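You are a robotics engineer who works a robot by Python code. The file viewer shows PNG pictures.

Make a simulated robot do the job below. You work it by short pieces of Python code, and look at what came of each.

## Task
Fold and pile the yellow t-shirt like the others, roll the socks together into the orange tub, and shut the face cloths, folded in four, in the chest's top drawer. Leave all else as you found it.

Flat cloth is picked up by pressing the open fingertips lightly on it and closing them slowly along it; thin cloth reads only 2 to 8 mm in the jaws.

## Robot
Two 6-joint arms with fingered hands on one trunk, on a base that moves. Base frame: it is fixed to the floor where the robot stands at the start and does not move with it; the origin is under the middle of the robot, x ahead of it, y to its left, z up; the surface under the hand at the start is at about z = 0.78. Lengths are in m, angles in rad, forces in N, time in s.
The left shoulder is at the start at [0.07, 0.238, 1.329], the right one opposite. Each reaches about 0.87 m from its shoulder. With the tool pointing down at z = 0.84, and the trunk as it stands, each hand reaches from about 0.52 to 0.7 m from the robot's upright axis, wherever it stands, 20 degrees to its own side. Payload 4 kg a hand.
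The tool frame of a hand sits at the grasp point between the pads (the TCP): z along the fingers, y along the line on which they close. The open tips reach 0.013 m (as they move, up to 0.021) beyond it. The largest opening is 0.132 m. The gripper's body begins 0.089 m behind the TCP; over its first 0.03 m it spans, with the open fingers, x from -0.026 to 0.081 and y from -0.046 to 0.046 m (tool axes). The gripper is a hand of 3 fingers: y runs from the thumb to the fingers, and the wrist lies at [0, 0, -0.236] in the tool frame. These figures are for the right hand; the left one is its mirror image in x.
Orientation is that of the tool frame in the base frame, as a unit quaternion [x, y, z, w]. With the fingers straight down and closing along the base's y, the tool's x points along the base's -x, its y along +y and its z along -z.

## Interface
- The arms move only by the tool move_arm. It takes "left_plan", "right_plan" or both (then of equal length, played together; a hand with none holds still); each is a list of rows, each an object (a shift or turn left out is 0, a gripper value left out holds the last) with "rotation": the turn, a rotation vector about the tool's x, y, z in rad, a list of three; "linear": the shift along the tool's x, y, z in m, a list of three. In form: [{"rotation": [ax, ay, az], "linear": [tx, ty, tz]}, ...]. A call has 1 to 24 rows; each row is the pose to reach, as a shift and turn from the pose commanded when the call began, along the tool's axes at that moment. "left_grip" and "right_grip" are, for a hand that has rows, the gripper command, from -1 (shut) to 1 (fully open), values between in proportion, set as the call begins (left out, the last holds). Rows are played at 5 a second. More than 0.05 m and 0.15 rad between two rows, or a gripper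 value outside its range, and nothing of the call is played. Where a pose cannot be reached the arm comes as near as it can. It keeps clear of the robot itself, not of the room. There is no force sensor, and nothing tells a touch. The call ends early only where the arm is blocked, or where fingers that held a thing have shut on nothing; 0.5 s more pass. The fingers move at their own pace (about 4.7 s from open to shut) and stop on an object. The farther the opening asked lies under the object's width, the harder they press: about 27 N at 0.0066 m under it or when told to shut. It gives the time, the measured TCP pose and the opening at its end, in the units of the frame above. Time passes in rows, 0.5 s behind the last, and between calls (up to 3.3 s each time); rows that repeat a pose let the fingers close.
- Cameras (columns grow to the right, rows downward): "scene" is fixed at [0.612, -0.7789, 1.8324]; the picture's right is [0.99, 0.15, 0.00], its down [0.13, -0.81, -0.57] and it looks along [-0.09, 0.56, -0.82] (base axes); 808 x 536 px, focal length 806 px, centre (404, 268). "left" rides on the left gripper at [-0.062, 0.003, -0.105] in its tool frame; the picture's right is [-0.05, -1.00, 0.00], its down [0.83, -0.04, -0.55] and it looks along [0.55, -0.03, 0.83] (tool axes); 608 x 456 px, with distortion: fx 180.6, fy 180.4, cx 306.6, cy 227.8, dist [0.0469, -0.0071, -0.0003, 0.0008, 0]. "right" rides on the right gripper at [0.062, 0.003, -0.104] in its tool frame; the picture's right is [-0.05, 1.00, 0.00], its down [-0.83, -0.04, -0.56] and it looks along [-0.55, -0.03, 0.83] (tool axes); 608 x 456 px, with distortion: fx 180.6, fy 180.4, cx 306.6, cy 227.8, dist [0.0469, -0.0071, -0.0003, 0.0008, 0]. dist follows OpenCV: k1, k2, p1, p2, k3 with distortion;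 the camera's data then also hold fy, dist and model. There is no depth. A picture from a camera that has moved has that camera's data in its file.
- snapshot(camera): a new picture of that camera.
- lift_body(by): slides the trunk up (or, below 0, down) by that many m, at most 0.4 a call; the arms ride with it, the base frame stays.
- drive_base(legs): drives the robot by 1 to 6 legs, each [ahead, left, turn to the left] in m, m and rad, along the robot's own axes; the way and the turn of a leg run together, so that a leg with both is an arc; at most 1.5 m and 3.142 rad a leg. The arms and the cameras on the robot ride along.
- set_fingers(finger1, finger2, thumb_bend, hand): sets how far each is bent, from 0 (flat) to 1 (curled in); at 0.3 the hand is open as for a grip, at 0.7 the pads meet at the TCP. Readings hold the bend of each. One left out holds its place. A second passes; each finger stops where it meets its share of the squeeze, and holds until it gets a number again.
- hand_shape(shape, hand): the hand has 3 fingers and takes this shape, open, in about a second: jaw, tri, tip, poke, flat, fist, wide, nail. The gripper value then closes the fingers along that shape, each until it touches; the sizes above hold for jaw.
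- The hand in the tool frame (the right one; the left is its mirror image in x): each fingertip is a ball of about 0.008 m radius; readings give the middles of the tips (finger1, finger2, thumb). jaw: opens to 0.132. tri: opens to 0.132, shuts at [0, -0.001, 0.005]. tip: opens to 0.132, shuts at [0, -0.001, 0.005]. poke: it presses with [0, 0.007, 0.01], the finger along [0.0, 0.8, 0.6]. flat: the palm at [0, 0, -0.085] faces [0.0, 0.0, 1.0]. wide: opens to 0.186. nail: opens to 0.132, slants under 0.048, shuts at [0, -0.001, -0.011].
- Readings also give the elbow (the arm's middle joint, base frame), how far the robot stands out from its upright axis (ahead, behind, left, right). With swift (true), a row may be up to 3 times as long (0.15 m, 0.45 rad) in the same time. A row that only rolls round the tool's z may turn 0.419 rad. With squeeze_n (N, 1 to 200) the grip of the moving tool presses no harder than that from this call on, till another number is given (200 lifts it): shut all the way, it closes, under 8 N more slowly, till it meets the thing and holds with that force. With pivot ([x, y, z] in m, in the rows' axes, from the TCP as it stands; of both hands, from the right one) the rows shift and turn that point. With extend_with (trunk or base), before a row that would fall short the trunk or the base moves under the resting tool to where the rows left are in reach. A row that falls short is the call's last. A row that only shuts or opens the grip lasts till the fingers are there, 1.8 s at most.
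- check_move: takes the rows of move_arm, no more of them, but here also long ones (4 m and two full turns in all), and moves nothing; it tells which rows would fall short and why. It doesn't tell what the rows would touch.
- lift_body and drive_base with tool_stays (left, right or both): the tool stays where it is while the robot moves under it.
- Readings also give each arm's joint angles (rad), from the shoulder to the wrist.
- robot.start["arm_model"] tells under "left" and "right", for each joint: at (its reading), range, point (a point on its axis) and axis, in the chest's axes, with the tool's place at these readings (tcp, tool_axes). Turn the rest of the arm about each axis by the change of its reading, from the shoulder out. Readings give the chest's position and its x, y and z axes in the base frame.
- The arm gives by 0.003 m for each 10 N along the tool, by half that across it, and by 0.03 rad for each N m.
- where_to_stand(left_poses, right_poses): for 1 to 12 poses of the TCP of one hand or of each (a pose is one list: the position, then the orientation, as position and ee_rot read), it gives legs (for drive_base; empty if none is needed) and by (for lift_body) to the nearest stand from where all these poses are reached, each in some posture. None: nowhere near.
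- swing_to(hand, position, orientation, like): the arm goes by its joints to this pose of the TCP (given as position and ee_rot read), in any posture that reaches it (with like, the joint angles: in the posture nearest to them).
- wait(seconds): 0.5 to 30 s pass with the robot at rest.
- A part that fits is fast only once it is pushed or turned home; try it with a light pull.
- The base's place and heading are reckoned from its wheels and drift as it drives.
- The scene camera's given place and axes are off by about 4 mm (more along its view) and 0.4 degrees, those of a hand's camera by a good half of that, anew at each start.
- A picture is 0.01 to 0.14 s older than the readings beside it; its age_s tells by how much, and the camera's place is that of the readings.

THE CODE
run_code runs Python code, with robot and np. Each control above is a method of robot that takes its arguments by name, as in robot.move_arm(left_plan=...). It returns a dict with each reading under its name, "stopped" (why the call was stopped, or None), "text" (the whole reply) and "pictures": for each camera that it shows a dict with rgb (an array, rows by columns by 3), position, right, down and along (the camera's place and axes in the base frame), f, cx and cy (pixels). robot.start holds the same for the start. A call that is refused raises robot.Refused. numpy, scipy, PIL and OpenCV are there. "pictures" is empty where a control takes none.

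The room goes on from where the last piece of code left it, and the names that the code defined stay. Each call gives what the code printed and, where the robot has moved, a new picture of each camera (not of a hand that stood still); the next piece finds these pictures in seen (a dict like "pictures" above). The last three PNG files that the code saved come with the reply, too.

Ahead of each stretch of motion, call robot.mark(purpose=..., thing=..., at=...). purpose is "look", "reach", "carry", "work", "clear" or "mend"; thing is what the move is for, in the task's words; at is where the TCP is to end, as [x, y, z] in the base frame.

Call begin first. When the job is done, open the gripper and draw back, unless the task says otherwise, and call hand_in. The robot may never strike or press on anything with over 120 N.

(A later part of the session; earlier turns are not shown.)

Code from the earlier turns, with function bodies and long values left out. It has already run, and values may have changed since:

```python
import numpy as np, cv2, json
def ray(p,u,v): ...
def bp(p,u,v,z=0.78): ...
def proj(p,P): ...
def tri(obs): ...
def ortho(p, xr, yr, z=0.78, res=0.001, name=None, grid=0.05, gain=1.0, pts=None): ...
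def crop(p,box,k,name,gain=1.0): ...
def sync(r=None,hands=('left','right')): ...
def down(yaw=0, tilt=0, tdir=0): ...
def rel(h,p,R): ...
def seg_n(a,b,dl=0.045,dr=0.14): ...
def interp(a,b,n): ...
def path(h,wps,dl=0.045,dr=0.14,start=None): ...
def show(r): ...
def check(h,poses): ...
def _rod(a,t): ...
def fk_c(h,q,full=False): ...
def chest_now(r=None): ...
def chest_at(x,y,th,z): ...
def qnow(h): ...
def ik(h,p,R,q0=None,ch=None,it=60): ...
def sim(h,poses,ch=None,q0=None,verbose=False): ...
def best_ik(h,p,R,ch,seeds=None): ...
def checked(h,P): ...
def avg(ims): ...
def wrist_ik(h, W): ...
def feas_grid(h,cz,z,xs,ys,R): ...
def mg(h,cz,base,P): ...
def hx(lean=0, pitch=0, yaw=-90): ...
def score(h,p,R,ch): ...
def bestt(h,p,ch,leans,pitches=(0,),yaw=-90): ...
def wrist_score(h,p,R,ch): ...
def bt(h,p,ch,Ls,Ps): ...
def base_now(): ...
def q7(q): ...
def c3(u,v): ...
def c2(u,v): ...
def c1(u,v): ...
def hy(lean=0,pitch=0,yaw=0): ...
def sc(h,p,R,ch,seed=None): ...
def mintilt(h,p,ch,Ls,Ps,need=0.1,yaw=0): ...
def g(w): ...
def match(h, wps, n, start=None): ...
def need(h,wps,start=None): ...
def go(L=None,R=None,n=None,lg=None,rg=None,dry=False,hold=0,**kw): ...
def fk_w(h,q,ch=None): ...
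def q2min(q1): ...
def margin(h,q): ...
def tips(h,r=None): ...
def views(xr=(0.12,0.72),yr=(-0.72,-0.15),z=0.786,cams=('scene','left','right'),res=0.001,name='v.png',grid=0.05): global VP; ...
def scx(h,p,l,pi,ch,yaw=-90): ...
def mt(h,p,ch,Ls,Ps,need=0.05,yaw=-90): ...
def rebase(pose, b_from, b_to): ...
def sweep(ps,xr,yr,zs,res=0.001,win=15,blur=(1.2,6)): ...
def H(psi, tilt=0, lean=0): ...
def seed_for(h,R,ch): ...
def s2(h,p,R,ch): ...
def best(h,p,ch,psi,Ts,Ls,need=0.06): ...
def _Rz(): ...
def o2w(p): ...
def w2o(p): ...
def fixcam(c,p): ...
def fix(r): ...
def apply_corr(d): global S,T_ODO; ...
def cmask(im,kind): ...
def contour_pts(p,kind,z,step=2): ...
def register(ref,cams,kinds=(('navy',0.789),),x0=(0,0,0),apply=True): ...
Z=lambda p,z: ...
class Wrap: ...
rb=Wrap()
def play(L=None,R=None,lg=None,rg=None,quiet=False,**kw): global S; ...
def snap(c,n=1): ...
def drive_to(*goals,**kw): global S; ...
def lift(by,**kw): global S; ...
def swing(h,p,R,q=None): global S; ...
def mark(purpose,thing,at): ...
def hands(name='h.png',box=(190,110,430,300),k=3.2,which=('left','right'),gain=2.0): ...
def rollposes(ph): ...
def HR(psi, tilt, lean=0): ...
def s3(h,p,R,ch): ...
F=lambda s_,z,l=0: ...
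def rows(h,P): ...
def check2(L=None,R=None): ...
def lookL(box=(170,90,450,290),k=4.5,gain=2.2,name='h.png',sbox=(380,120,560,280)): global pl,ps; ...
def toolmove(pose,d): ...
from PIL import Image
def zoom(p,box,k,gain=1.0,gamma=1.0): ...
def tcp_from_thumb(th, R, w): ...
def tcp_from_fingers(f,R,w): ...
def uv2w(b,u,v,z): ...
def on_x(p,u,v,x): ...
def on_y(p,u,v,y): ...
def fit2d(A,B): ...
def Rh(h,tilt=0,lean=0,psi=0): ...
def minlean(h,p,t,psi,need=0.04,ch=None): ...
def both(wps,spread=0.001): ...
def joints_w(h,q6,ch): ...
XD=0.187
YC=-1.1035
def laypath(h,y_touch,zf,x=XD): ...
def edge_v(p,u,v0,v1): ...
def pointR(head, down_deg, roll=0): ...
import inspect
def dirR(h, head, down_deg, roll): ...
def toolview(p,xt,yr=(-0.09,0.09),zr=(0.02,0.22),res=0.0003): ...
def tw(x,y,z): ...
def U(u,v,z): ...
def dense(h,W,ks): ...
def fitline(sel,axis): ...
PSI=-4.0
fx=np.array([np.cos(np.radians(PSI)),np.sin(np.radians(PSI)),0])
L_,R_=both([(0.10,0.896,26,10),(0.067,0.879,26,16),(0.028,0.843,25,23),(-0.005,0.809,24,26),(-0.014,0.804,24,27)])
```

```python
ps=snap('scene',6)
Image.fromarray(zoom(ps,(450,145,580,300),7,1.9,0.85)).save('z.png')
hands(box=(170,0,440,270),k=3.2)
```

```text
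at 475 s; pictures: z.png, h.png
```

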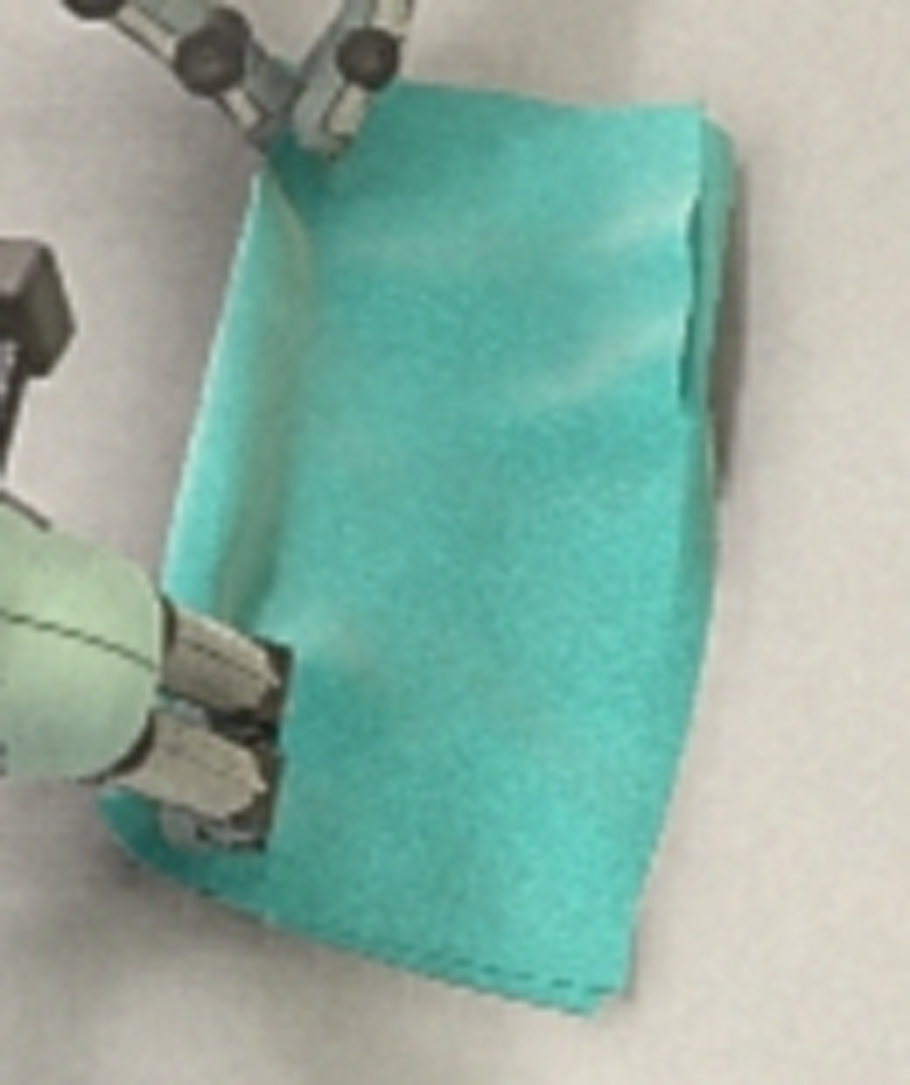

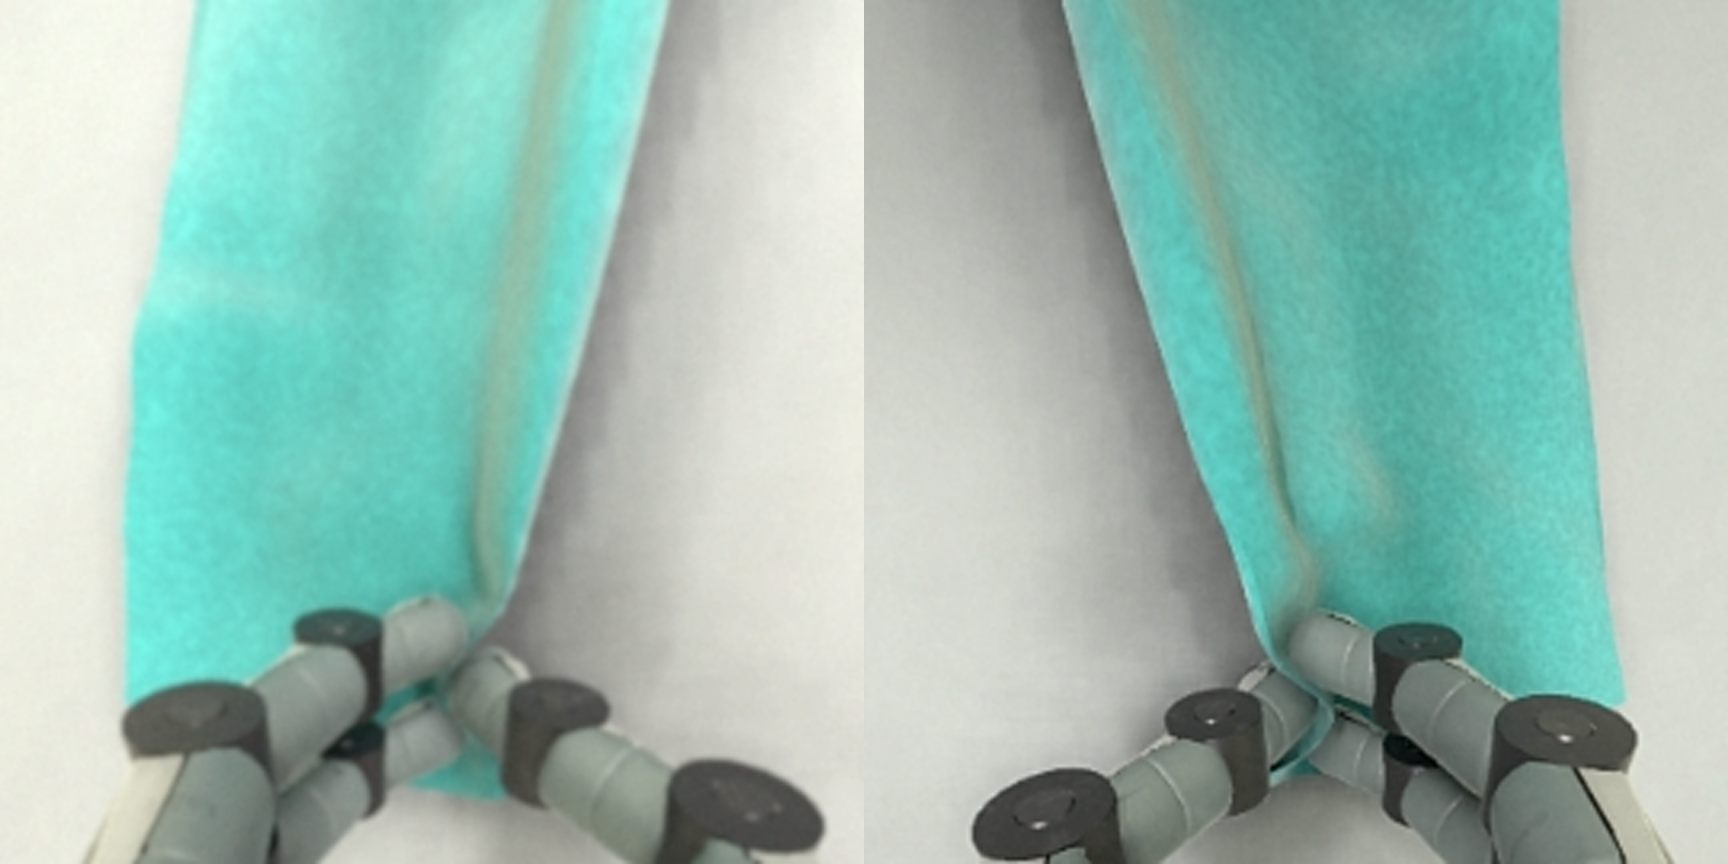

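```python
ch=chest_now()
wp=[(-0.022,0.818,24,29),(-0.040,0.816,23,32),(-0.048,0.805,22,33)]
rl=[(-0.074,0.809,12,33),(-0.074,0.835,10,32)]
L_,R_=both(wp+rl); print([s3('left',*w,ch) for w in L_],[s3('right',*w,ch) for w in R_])
L_,R_=both(wp)
if go(L=L_,R=R_,n=6,dry=True):
    mark('work','teal face cloth',L_[-1][0])
    go(L=L_,R=R_,n=6)
    ps=snap('scene',5); Image.fromarray(zoom(ps,(435,140,575,300),6,1.9,0.85)).save('z.png')
    views(xr=(0.52,0.78),yr=(-0.12,0.26),z=0.788,res=0.0007)
```

```text
[0.08, 0.11, 0.12, 0.13, 0.12] [0.08, 0.11, 0.13, 0.14, 0.13]
rows 6 ok True {'err': 0.0, 'margin': 0.07, 'jump': np.float64(0.04), 'q': array([ 0.16, -0.04,  1.44,  0.54, -1.23, -0.01])} {'err': 0.0, 'margin': 0.08, 'jump': np.float64(0.04), 'q': array([ 0.13, -0.04,  1.47,  0.52, -1.2 ,  0.05])}
t 476.6 stopped None base [ 0.0208  0.1016 -0.0405] chest z 1.3193
  left [0.5801 0.1808 0.8045] err [ 0.0004 -0.0005 -0.0005] ang 0.005 w 0.0 q [0.157, -0.042, 0.0, 1.45, 0.532, -1.23, -0.003]
  right [ 0.5712 -0.025   0.8041] err [ 0.001   0.0001 -0.0009] ang 0.003 w 0.0 q [0.131, -0.042, 0.0, 1.484, 0.508, -1.203, 0.058]
  wall 7.6
at 477 s; pictures: scene, right, left, z.png, v.png
```

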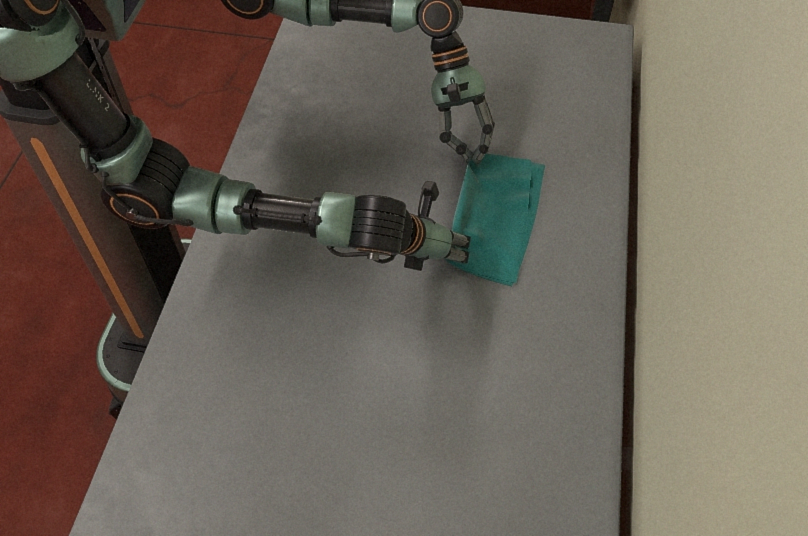

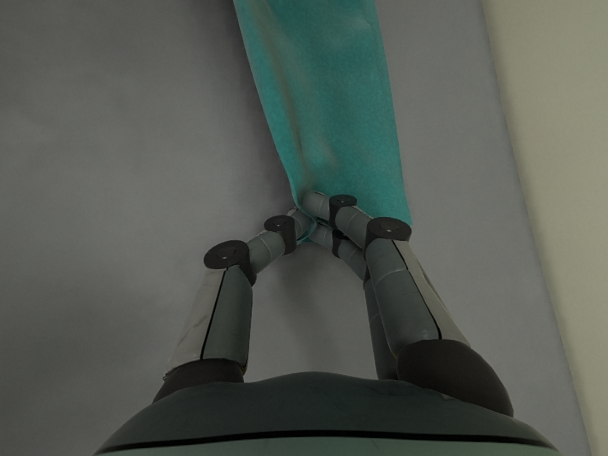

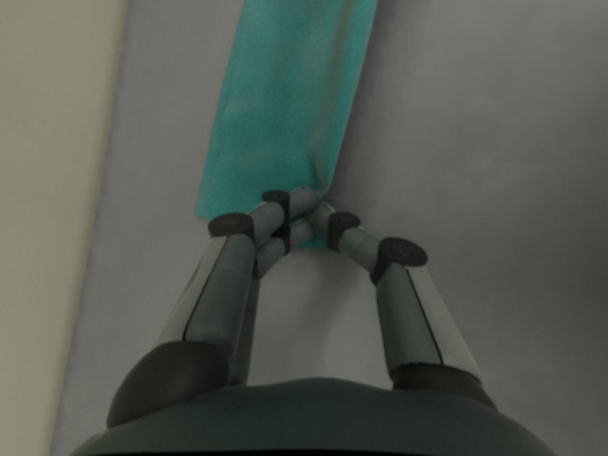

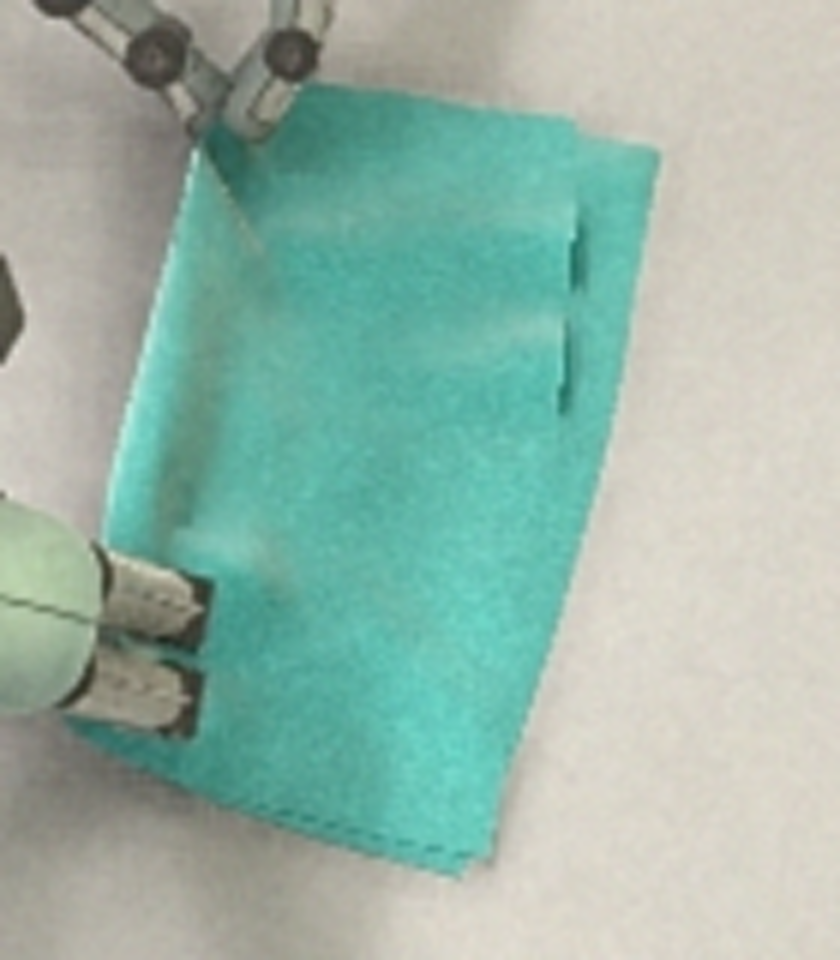

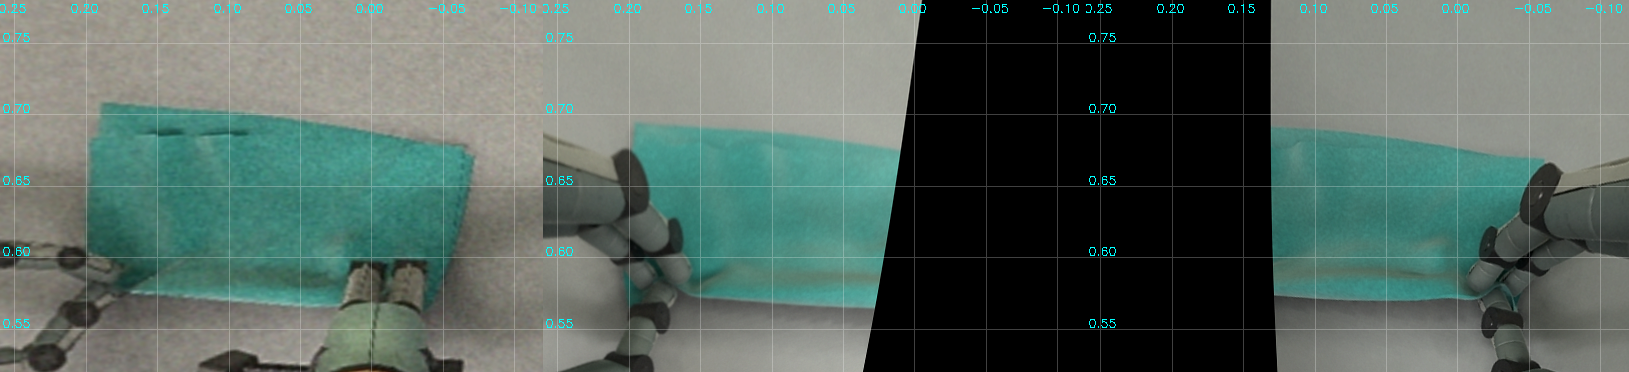

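```python
L_,R_=both([(-0.074,0.809,12,33)])
mark('clear','teal face cloth',L_[-1][0])
go(L=L_,R=R_,n=6,lg=g(0.038),rg=g(0.038),quiet=True)
b=base_now(); bx=np.array([np.cos(b[2]),np.sin(b[2]),0]); by=np.array([-bx[1],bx[0],0]); O=np.array([b[0],b[1],0])
def U(u,v,z): return O+u*bx+v*by+[0,0,z]
L_,R_=both([(-0.074,0.838,10,32)])
Lw=L_+[(U(0.57,0.15,0.87),H(25,2,12)),(U(0.60,0.165,0.865),H(86,0,0))]
Rw=R_+[(U(0.55,-0.16,0.90),Rh('right',14,22,PSI)),(U(0.56,-0.19,0.94),Rh('right',20,14,PSI))]
if go(L=Lw,R=Rw,dry=True):
    mark('reach','teal face cloth',Lw[-1][0])
    go(L=Lw,R=Rw,lg=g(0.05))
    views(xr=(0.50,0.76),yr=(-0.12,0.26),z=0.788,res=0.0007)
```

```text
rows 13 ok True {'err': 0.0, 'margin': 0.06, 'jump': np.float64(0.14), 'q': array([ 0.64, -0.15,  1.08, -0.13, -1.72,  1.61])} {'err': 0.0, 'margin': 0.13, 'jump': np.float64(0.06), 'q': array([ 0.28,  0.02,  1.83,  0.24, -1.74,  0.16])}
t 481.3 stopped None base [ 0.0208  0.1016 -0.0405] chest z 1.3193
  left [0.6278 0.2414 0.865 ] err [ 0.0008 -0.0008  0.    ] ang 0.004 w 0.0503 q [0.628, -0.154, 0.0, 1.103, -0.124, -1.733, 1.611]
  right [ 0.5736 -0.111   0.9395] err [ 0.001  -0.0001 -0.0005] ang 0.004 w 0.0396 q [0.274, 0.021, 0.0, 1.84, 0.244, -1.738, 0.162]
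  wall 2.6
at 481 s; pictures: scene, right, left, v.png
```

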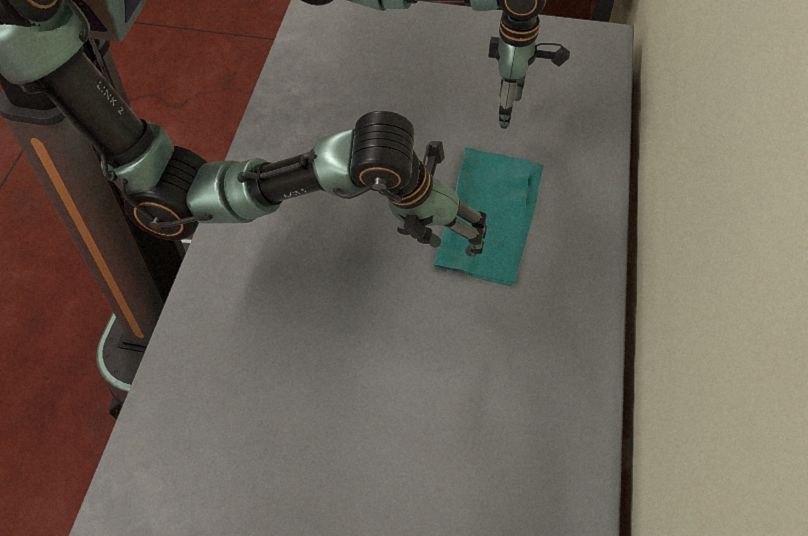

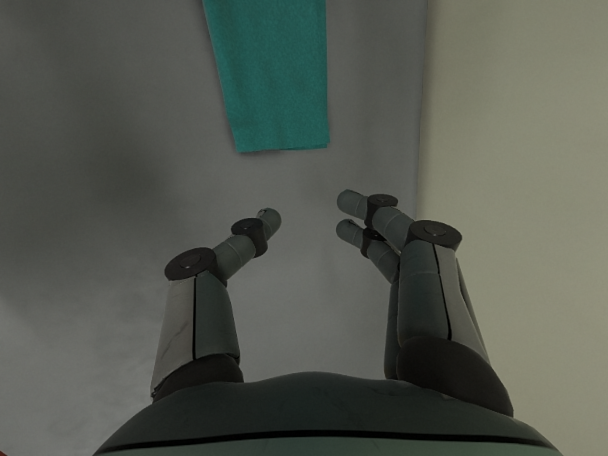

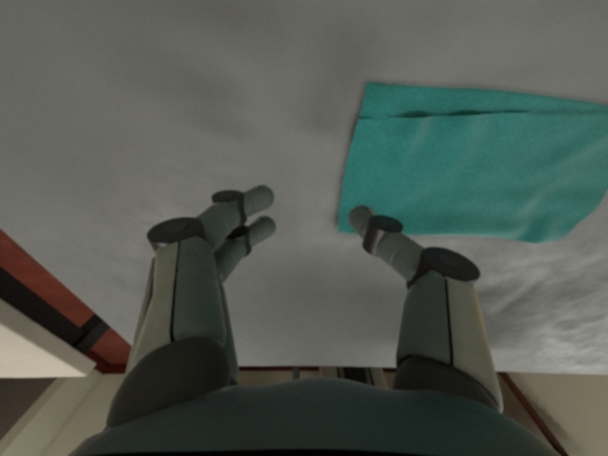

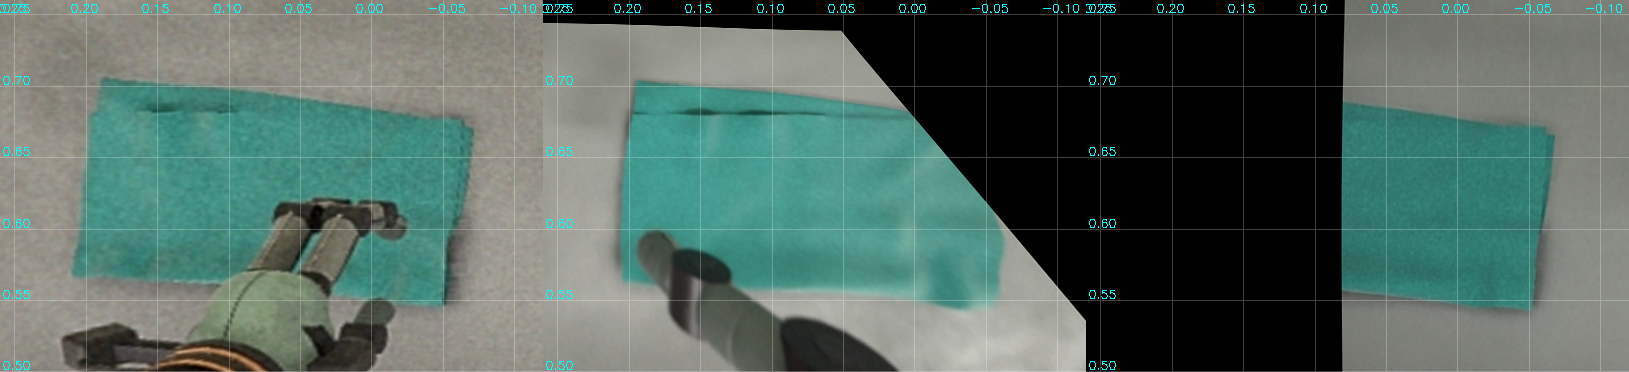

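```python
mark('reach','teal face cloth',[0.622,0.070,0.865])
r=rb.drive_base(legs=[[0.001,-0.171,0.0]]); S=r; sync(r); show(r)
views(xr=(0.50,0.76),yr=(-0.12,0.26),z=0.788,res=0.0007)
```

```text
t 483.2 stopped None base [ 0.0147 -0.0717 -0.0345] chest z 1.3193
  left [0.6214 0.0679 0.8653] err [0. 0. 0.] ang 0.000 w 0.0503 q [0.627, -0.154, 0.0, 1.107, -0.124, -1.733, 1.607]
  right [ 0.5686 -0.2849  0.9385] err [0. 0. 0.] ang 0.000 w 0.0396 q [0.274, 0.021, 0.0, 1.836, 0.244, -1.735, 0.162]
at 483 s; pictures: scene, right, left, v.png
```

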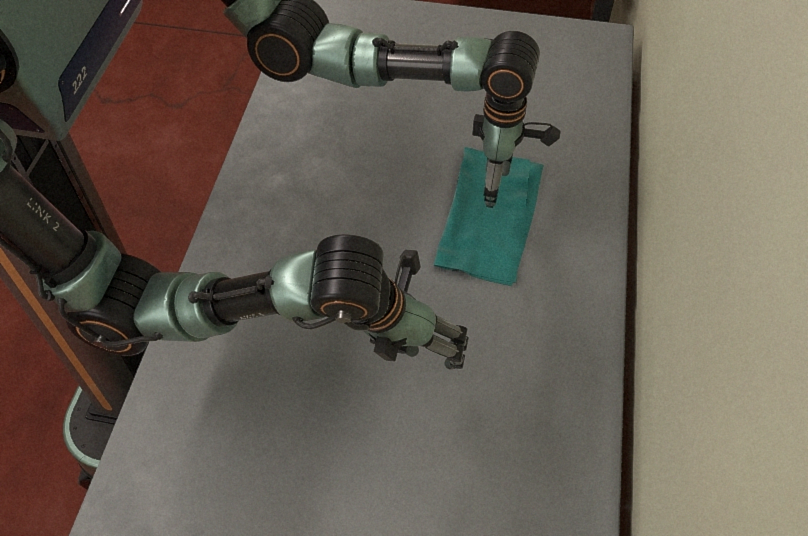

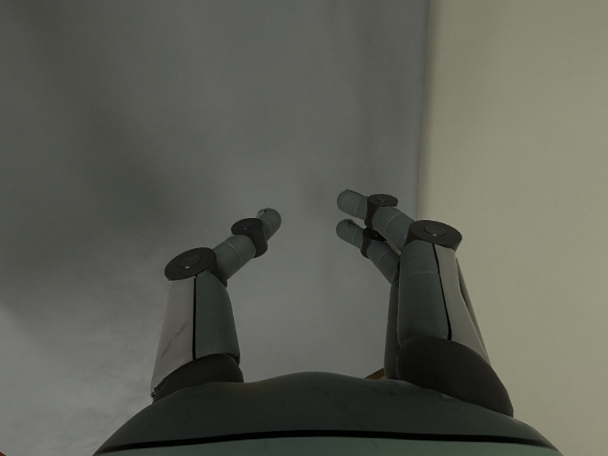

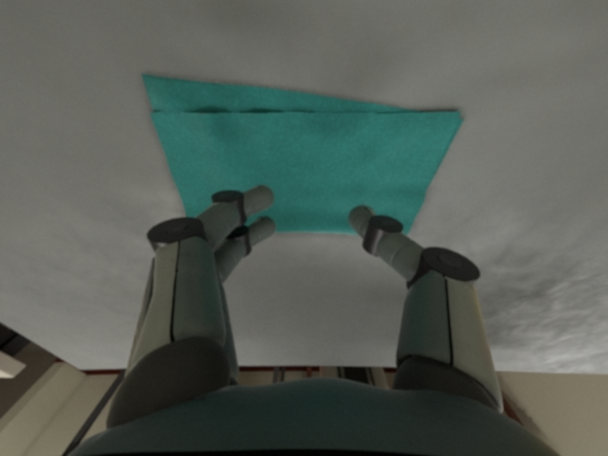

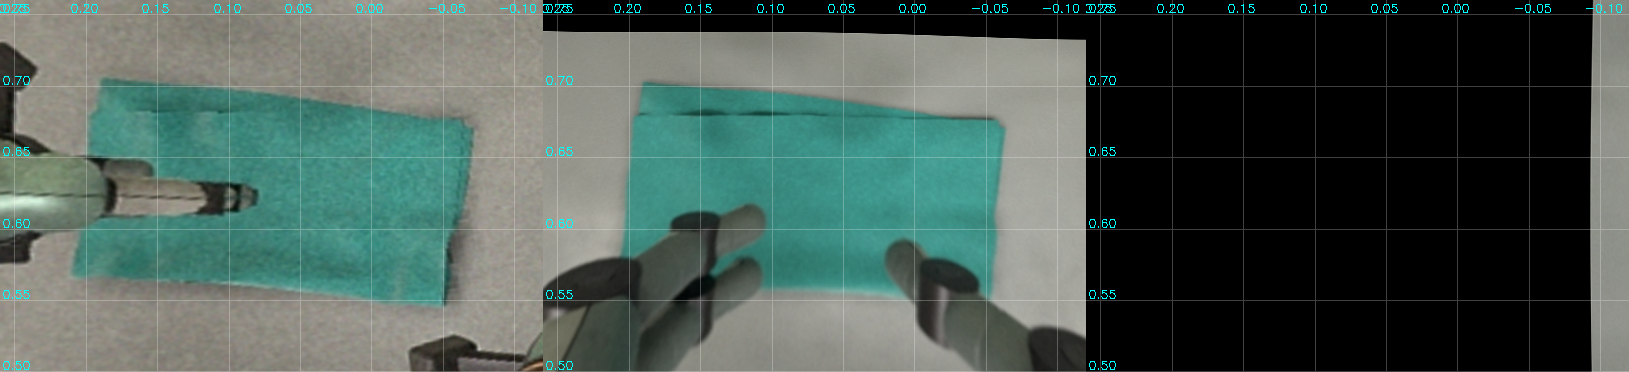

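```python
pg=np.array([0.622,0.0705,0.7952]); Rg=H(86,0,0)
mark('reach','teal face cloth',pg)
go(L=[(pg+[0,0,0.012],Rg),(pg,Rg)],n=5,quiet=True)
play(L=[(pg,Rg)]*10,lg=-1,squeeze_n=15)
lookL(box=(130,60,480,310),k=3.6,sbox=(410,130,570,300))
```

```text
t 489.5 stopped None base [ 0.0147 -0.0718 -0.0345] chest z 1.3193
  left [0.6223 0.0712 0.7973] err [0.0003 0.0007 0.0021] ang 0.005 w 0.0 q [0.642, -0.133, 0.0, 0.867, -0.103, -1.51, 1.623]
  right [ 0.5686 -0.2837  0.9389] err [0.     0.0012 0.0004] ang 0.002 w 0.0396 q [0.276, 0.021, 0.0, 1.836, 0.244, -1.735, 0.161]
  wall 14.5
at 490 s; pictures: scene, left, h.png
```

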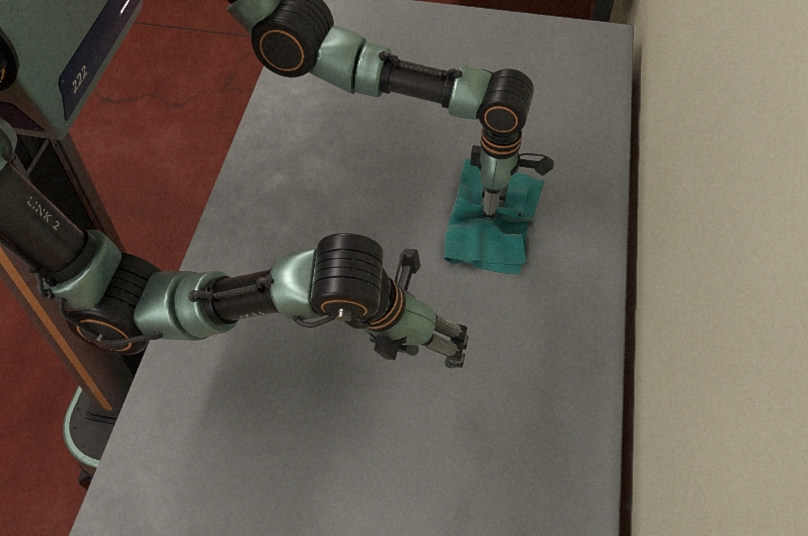

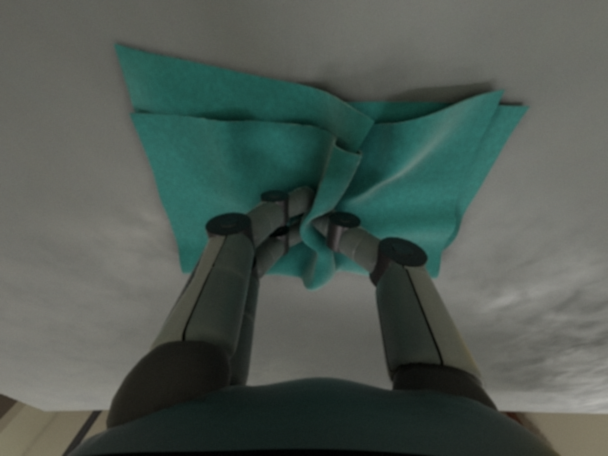

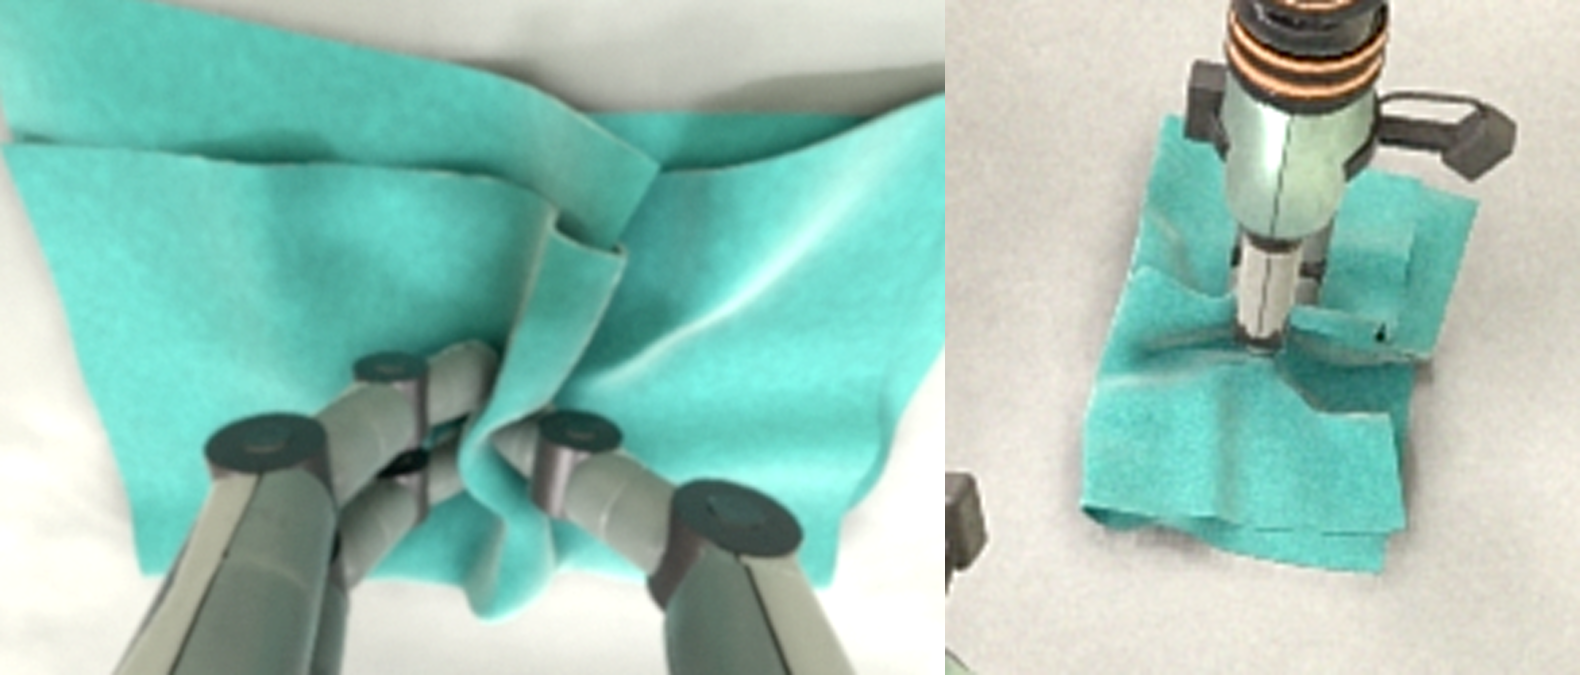

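```python
Lw=[(pg+[0,0,0.04],Rg),(np.array([0.623,0.0705,0.935]),H(86,-6,0))]
mark('work','teal face cloth',Lw[-1][0])
go(L=Lw,n=8)
VP={c:snap(c,3) for c in ('scene','left','right')}
ps,pr,pl=VP['scene'],VP['right'],VP['left']
Image.fromarray(np.hstack([zoom(ps,(420,110,580,270),5,1.8,0.8),zoom(pl,(230,130,390,290),5,1.8,0.85)])).save('z.png')
```

```text
t 491.5 stopped None base [ 0.0147 -0.0718 -0.0345] chest z 1.3193
  left [0.6226 0.0714 0.9354] err [-0.0004  0.0009  0.0004] ang 0.004 w 0.0 q [0.674, -0.108, 0.0, 1.255, 0.023, -1.929, 1.613]
  right [ 0.5687 -0.2835  0.9389] err [0.0001 0.0014 0.0004] ang 0.002 w 0.0396 q [0.274, 0.021, 0.0, 1.836, 0.244, -1.737, 0.161]
  wall 9.3
at 493 s; pictures: scene, left, z.png
```

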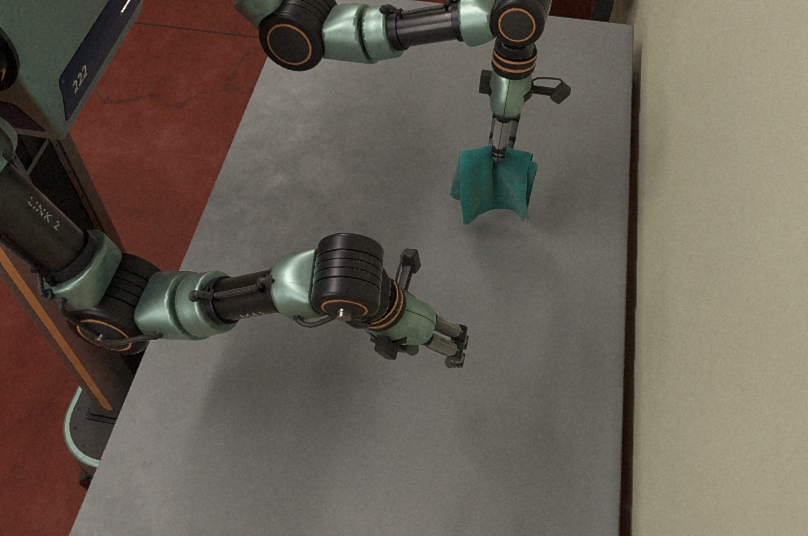

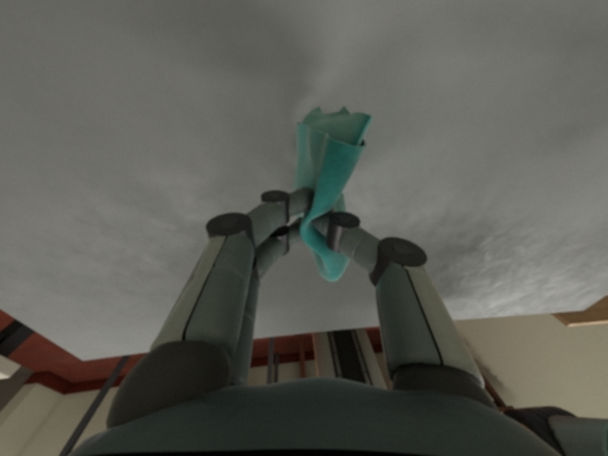

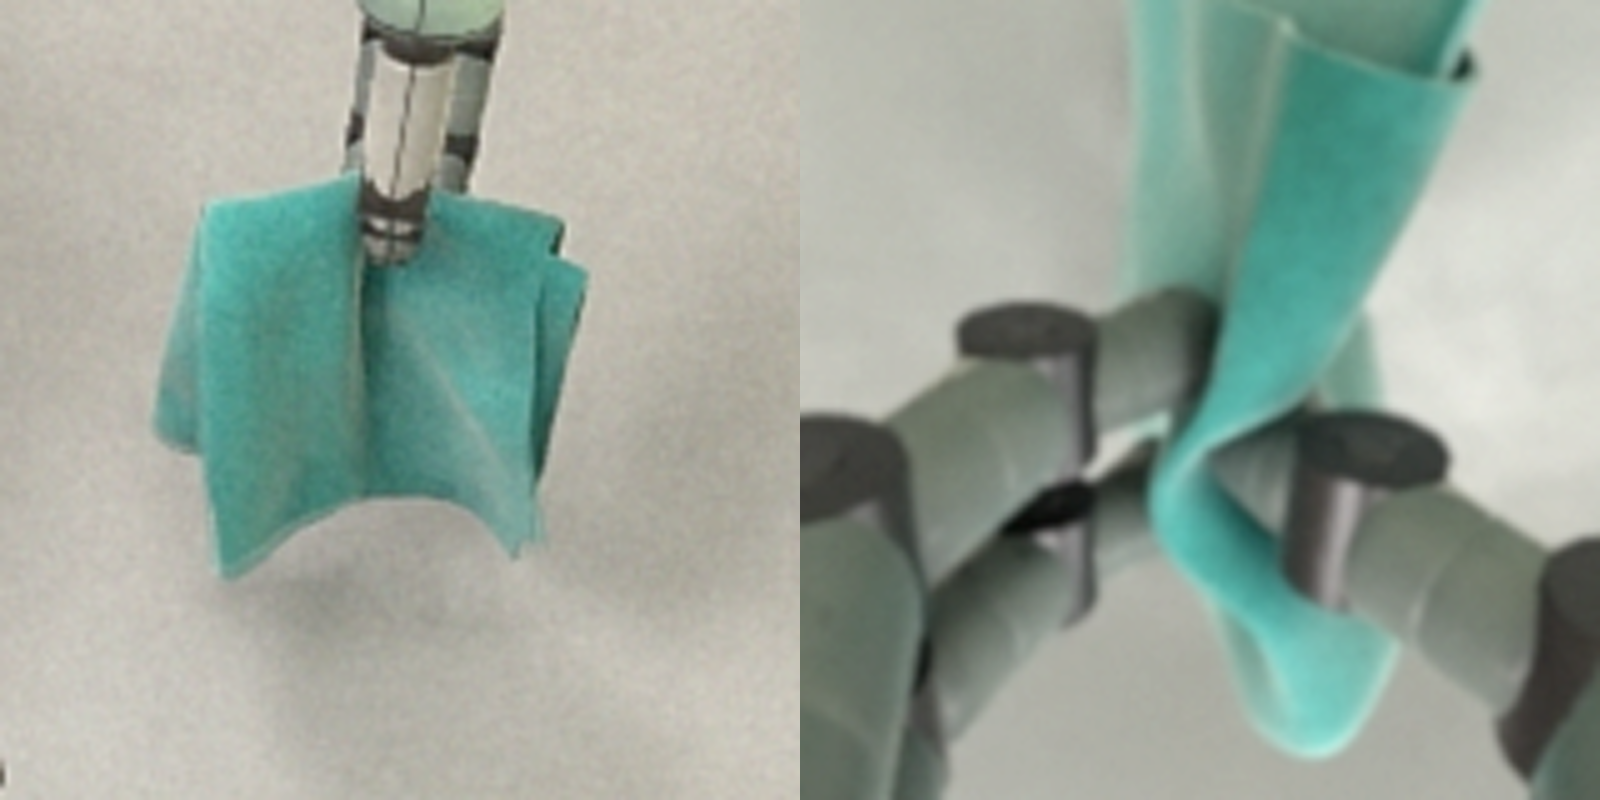

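```python
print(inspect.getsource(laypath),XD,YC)
for yb in (-1.12,-1.16,-1.19):
    c_=chest_at(-0.41,yb,0,1.16)
    print(yb,'lay',[s3('left',*w,c_) for w in laypath('left',-1.075,0.585)])
    for h,s,yp in (('left',1,-0.957),('left',1,-1.03),('right',-1,-1.246)):
        for hd in (0,15,30):
            print('   ',h,yp,hd,[s3(h,np.array([x,yp,0.70]),pointR(-s*hd,28,0),c_) for x in (-0.04,0.01,0.1,0.2,0.30)])
```

```text
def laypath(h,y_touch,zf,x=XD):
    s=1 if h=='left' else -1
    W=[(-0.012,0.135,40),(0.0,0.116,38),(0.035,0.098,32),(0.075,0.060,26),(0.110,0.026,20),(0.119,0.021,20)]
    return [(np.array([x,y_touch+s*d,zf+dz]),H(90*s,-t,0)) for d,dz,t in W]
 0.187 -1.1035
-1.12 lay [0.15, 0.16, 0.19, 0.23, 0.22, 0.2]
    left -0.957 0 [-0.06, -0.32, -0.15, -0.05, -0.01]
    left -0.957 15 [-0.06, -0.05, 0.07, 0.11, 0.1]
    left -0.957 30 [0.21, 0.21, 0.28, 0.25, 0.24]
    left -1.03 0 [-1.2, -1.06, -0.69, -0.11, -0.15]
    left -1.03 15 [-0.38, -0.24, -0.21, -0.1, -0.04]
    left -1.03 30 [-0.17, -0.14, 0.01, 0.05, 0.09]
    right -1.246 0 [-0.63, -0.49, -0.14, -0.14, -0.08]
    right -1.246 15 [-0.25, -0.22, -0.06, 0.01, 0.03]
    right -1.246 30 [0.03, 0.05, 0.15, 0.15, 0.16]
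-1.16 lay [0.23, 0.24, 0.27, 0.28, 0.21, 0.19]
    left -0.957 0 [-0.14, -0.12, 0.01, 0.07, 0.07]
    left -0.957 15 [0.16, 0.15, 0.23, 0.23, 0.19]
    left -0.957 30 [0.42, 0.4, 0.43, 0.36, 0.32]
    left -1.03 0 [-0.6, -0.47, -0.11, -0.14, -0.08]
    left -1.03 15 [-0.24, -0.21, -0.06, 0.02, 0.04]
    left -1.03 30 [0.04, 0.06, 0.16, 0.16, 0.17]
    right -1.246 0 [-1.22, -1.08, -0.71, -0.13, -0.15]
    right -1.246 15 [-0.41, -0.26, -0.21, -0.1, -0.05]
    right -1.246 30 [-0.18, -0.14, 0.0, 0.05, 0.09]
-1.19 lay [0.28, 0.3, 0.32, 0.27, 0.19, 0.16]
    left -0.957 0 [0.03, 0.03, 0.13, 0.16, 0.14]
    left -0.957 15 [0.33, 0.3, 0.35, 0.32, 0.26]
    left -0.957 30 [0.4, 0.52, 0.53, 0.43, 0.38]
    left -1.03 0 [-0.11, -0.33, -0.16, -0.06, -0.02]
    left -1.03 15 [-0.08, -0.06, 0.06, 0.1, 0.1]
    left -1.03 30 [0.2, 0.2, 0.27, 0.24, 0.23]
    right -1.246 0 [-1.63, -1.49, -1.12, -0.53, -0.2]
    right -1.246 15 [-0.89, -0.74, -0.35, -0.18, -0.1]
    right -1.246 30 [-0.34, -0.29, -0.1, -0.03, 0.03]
at 493 s; pictures: none, as the robot has not moved
```

```python
mark('carry','teal face cloth',[0.19,-0.96,0.935])
r=drive_to((-0.41,-0.35,0),(-0.41,-1.115,0))
print(r['text'][-300:])
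VP={c:snap(c,2) for c in ('left','right')}
Image.fromarray(np.hstack([ortho(VP[c],(-0.08,0.42),(-1.45,-0.75),z=0.585,res=0.001,gain=2.0) for c in ('left','right')])).save('v.png')
Image.fromarray(np.hstack([ortho(VP[c],(-0.08,0.42),(-1.45,-0.75),z=0.773,res=0.001,gain=1.6) for c in ('left','right')])).save('z.png')
```

```text
legs [[-0.42  -0.285  0.034]
 [ 0.    -0.765  0.   ]]
t 499.5 stopped None base [-0.4178 -1.1122  0.0035] chest z 1.3193
  left [ 0.181  -0.9483  0.9351] err [0. 0. 0.] ang 0.000 w 0.0 q [0.67, -0.106, 0.0, 1.258, 0.023, -1.925, 1.611]
  right [ 0.1421 -1.3054  0.9384] err [0. 0. 0.] ang 0.000 w 0.0396 q [0.274, 0.021, 0.0, 1.836, 0.244, -1.737, 0.161]
]
right_elbow: [-0.122, -1.362, 1.019]
trunk travel left (down, up): [-0.765, 0.175]
robot x, y, heading: [-0.3391, -1.1402, 0.127]
stands out: [0.69, 0.26, 0.3, 0.3]
chest position: [-0.3337, -1.1471, 1.3193]
chest axes: [[0.9913, 0.1315, -0.0029], [-0.1314, 0.9913, 0.0025], [0.0032, -0.0021, 1.0]]
at 500 s; pictures: scene, right, left, v.png, z.png
```

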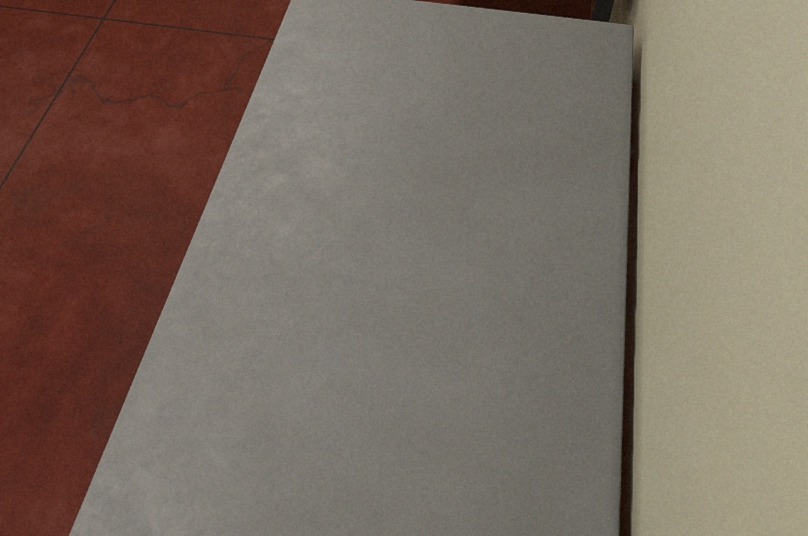

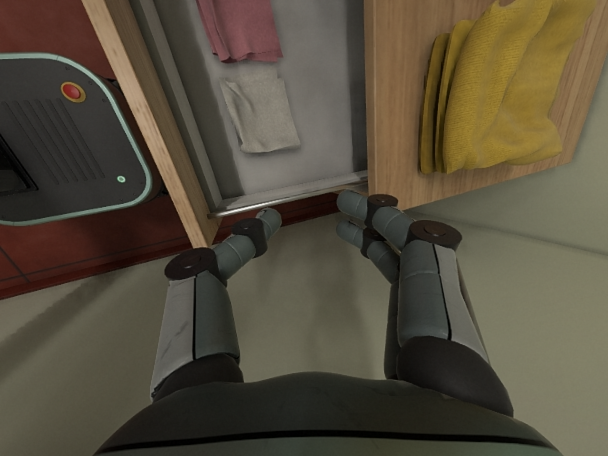

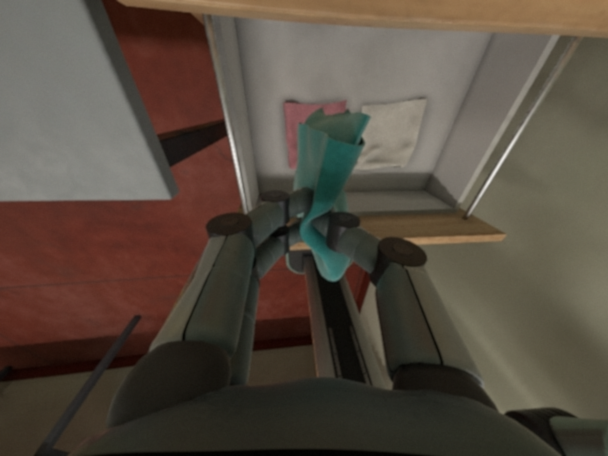

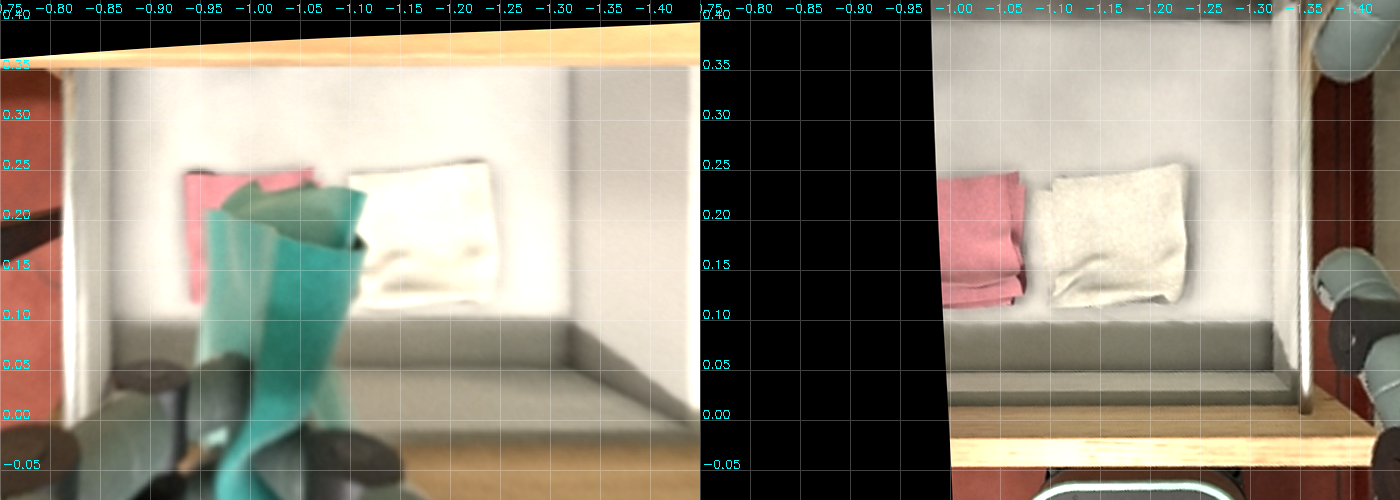

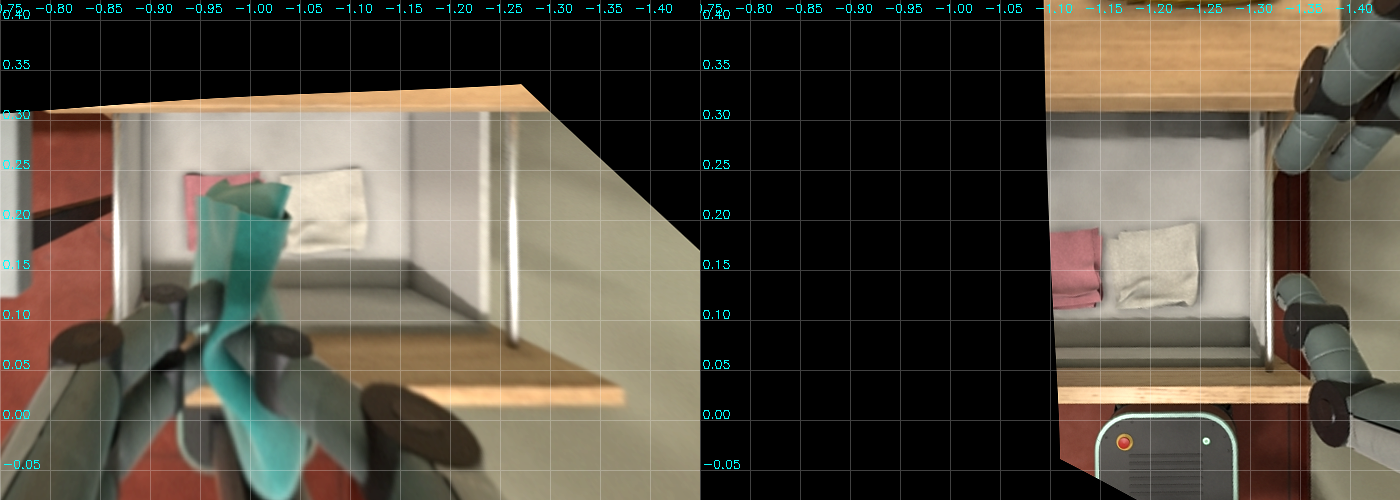

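```python
XD=0.182
mark('carry','teal face cloth',[XD,-0.955,0.61])
lift(1.16-chest_now()[0][2])
W=laypath('left',-1.062,0.587,x=XD)
ch=chest_now(); print([s3('left',*w,ch) for w in W])
pre=(np.array([XD,-1.062,0.587+0.135]),H(90,-34,0))
go(L=[(np.array([XD,-1.02,0.76]),H(88,-22,0)),pre],n=7)
VP={c:snap(c,2) for c in ('left','right')}
Image.fromarray(np.hstack([zoom(VP['left'],(170,60,450,320),3,1.8,0.85),zoom(VP['right'],(150,0,430,260),3,1.8,0.85)])).save('z.png')
```

```text
t 502.9 stopped None base [-0.4174 -1.1173  0.0105] chest z 1.1603
  left [ 0.1806 -0.9462  0.7766] err [0. 0. 0.] ang 0.000 w 0.0 q [0.672, -0.108, 0.0, 1.258, 0.023, -1.927, 1.613]
  right [ 0.1416 -1.3034  0.7807] err [0. 0. 0.] ang 0.000 w 0.0396 q [0.276, 0.023, 0.0, 1.838, 0.246, -1.738, 0.162]
[0.17, 0.18, 0.21, 0.25, 0.19, 0.17]
t 505.7 stopped None base [-0.4174 -1.1173  0.0105] chest z 1.1603
  left [ 0.1816 -1.0623  0.7211] err [-0.0004 -0.0003 -0.0009] ang 0.003 w 0.0 q [0.63, -0.112, 0.0, 1.028, 0.501, -1.616, 1.663]
  right [ 0.1417 -1.3031  0.7795] err [ 0.0001  0.0003 -0.0012] ang 0.003 w 0.0396 q [0.274, 0.021, 0.0, 1.836, 0.246, -1.735, 0.161]
  wall 13.1
at 506 s; pictures: scene, right, left, z.png
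```

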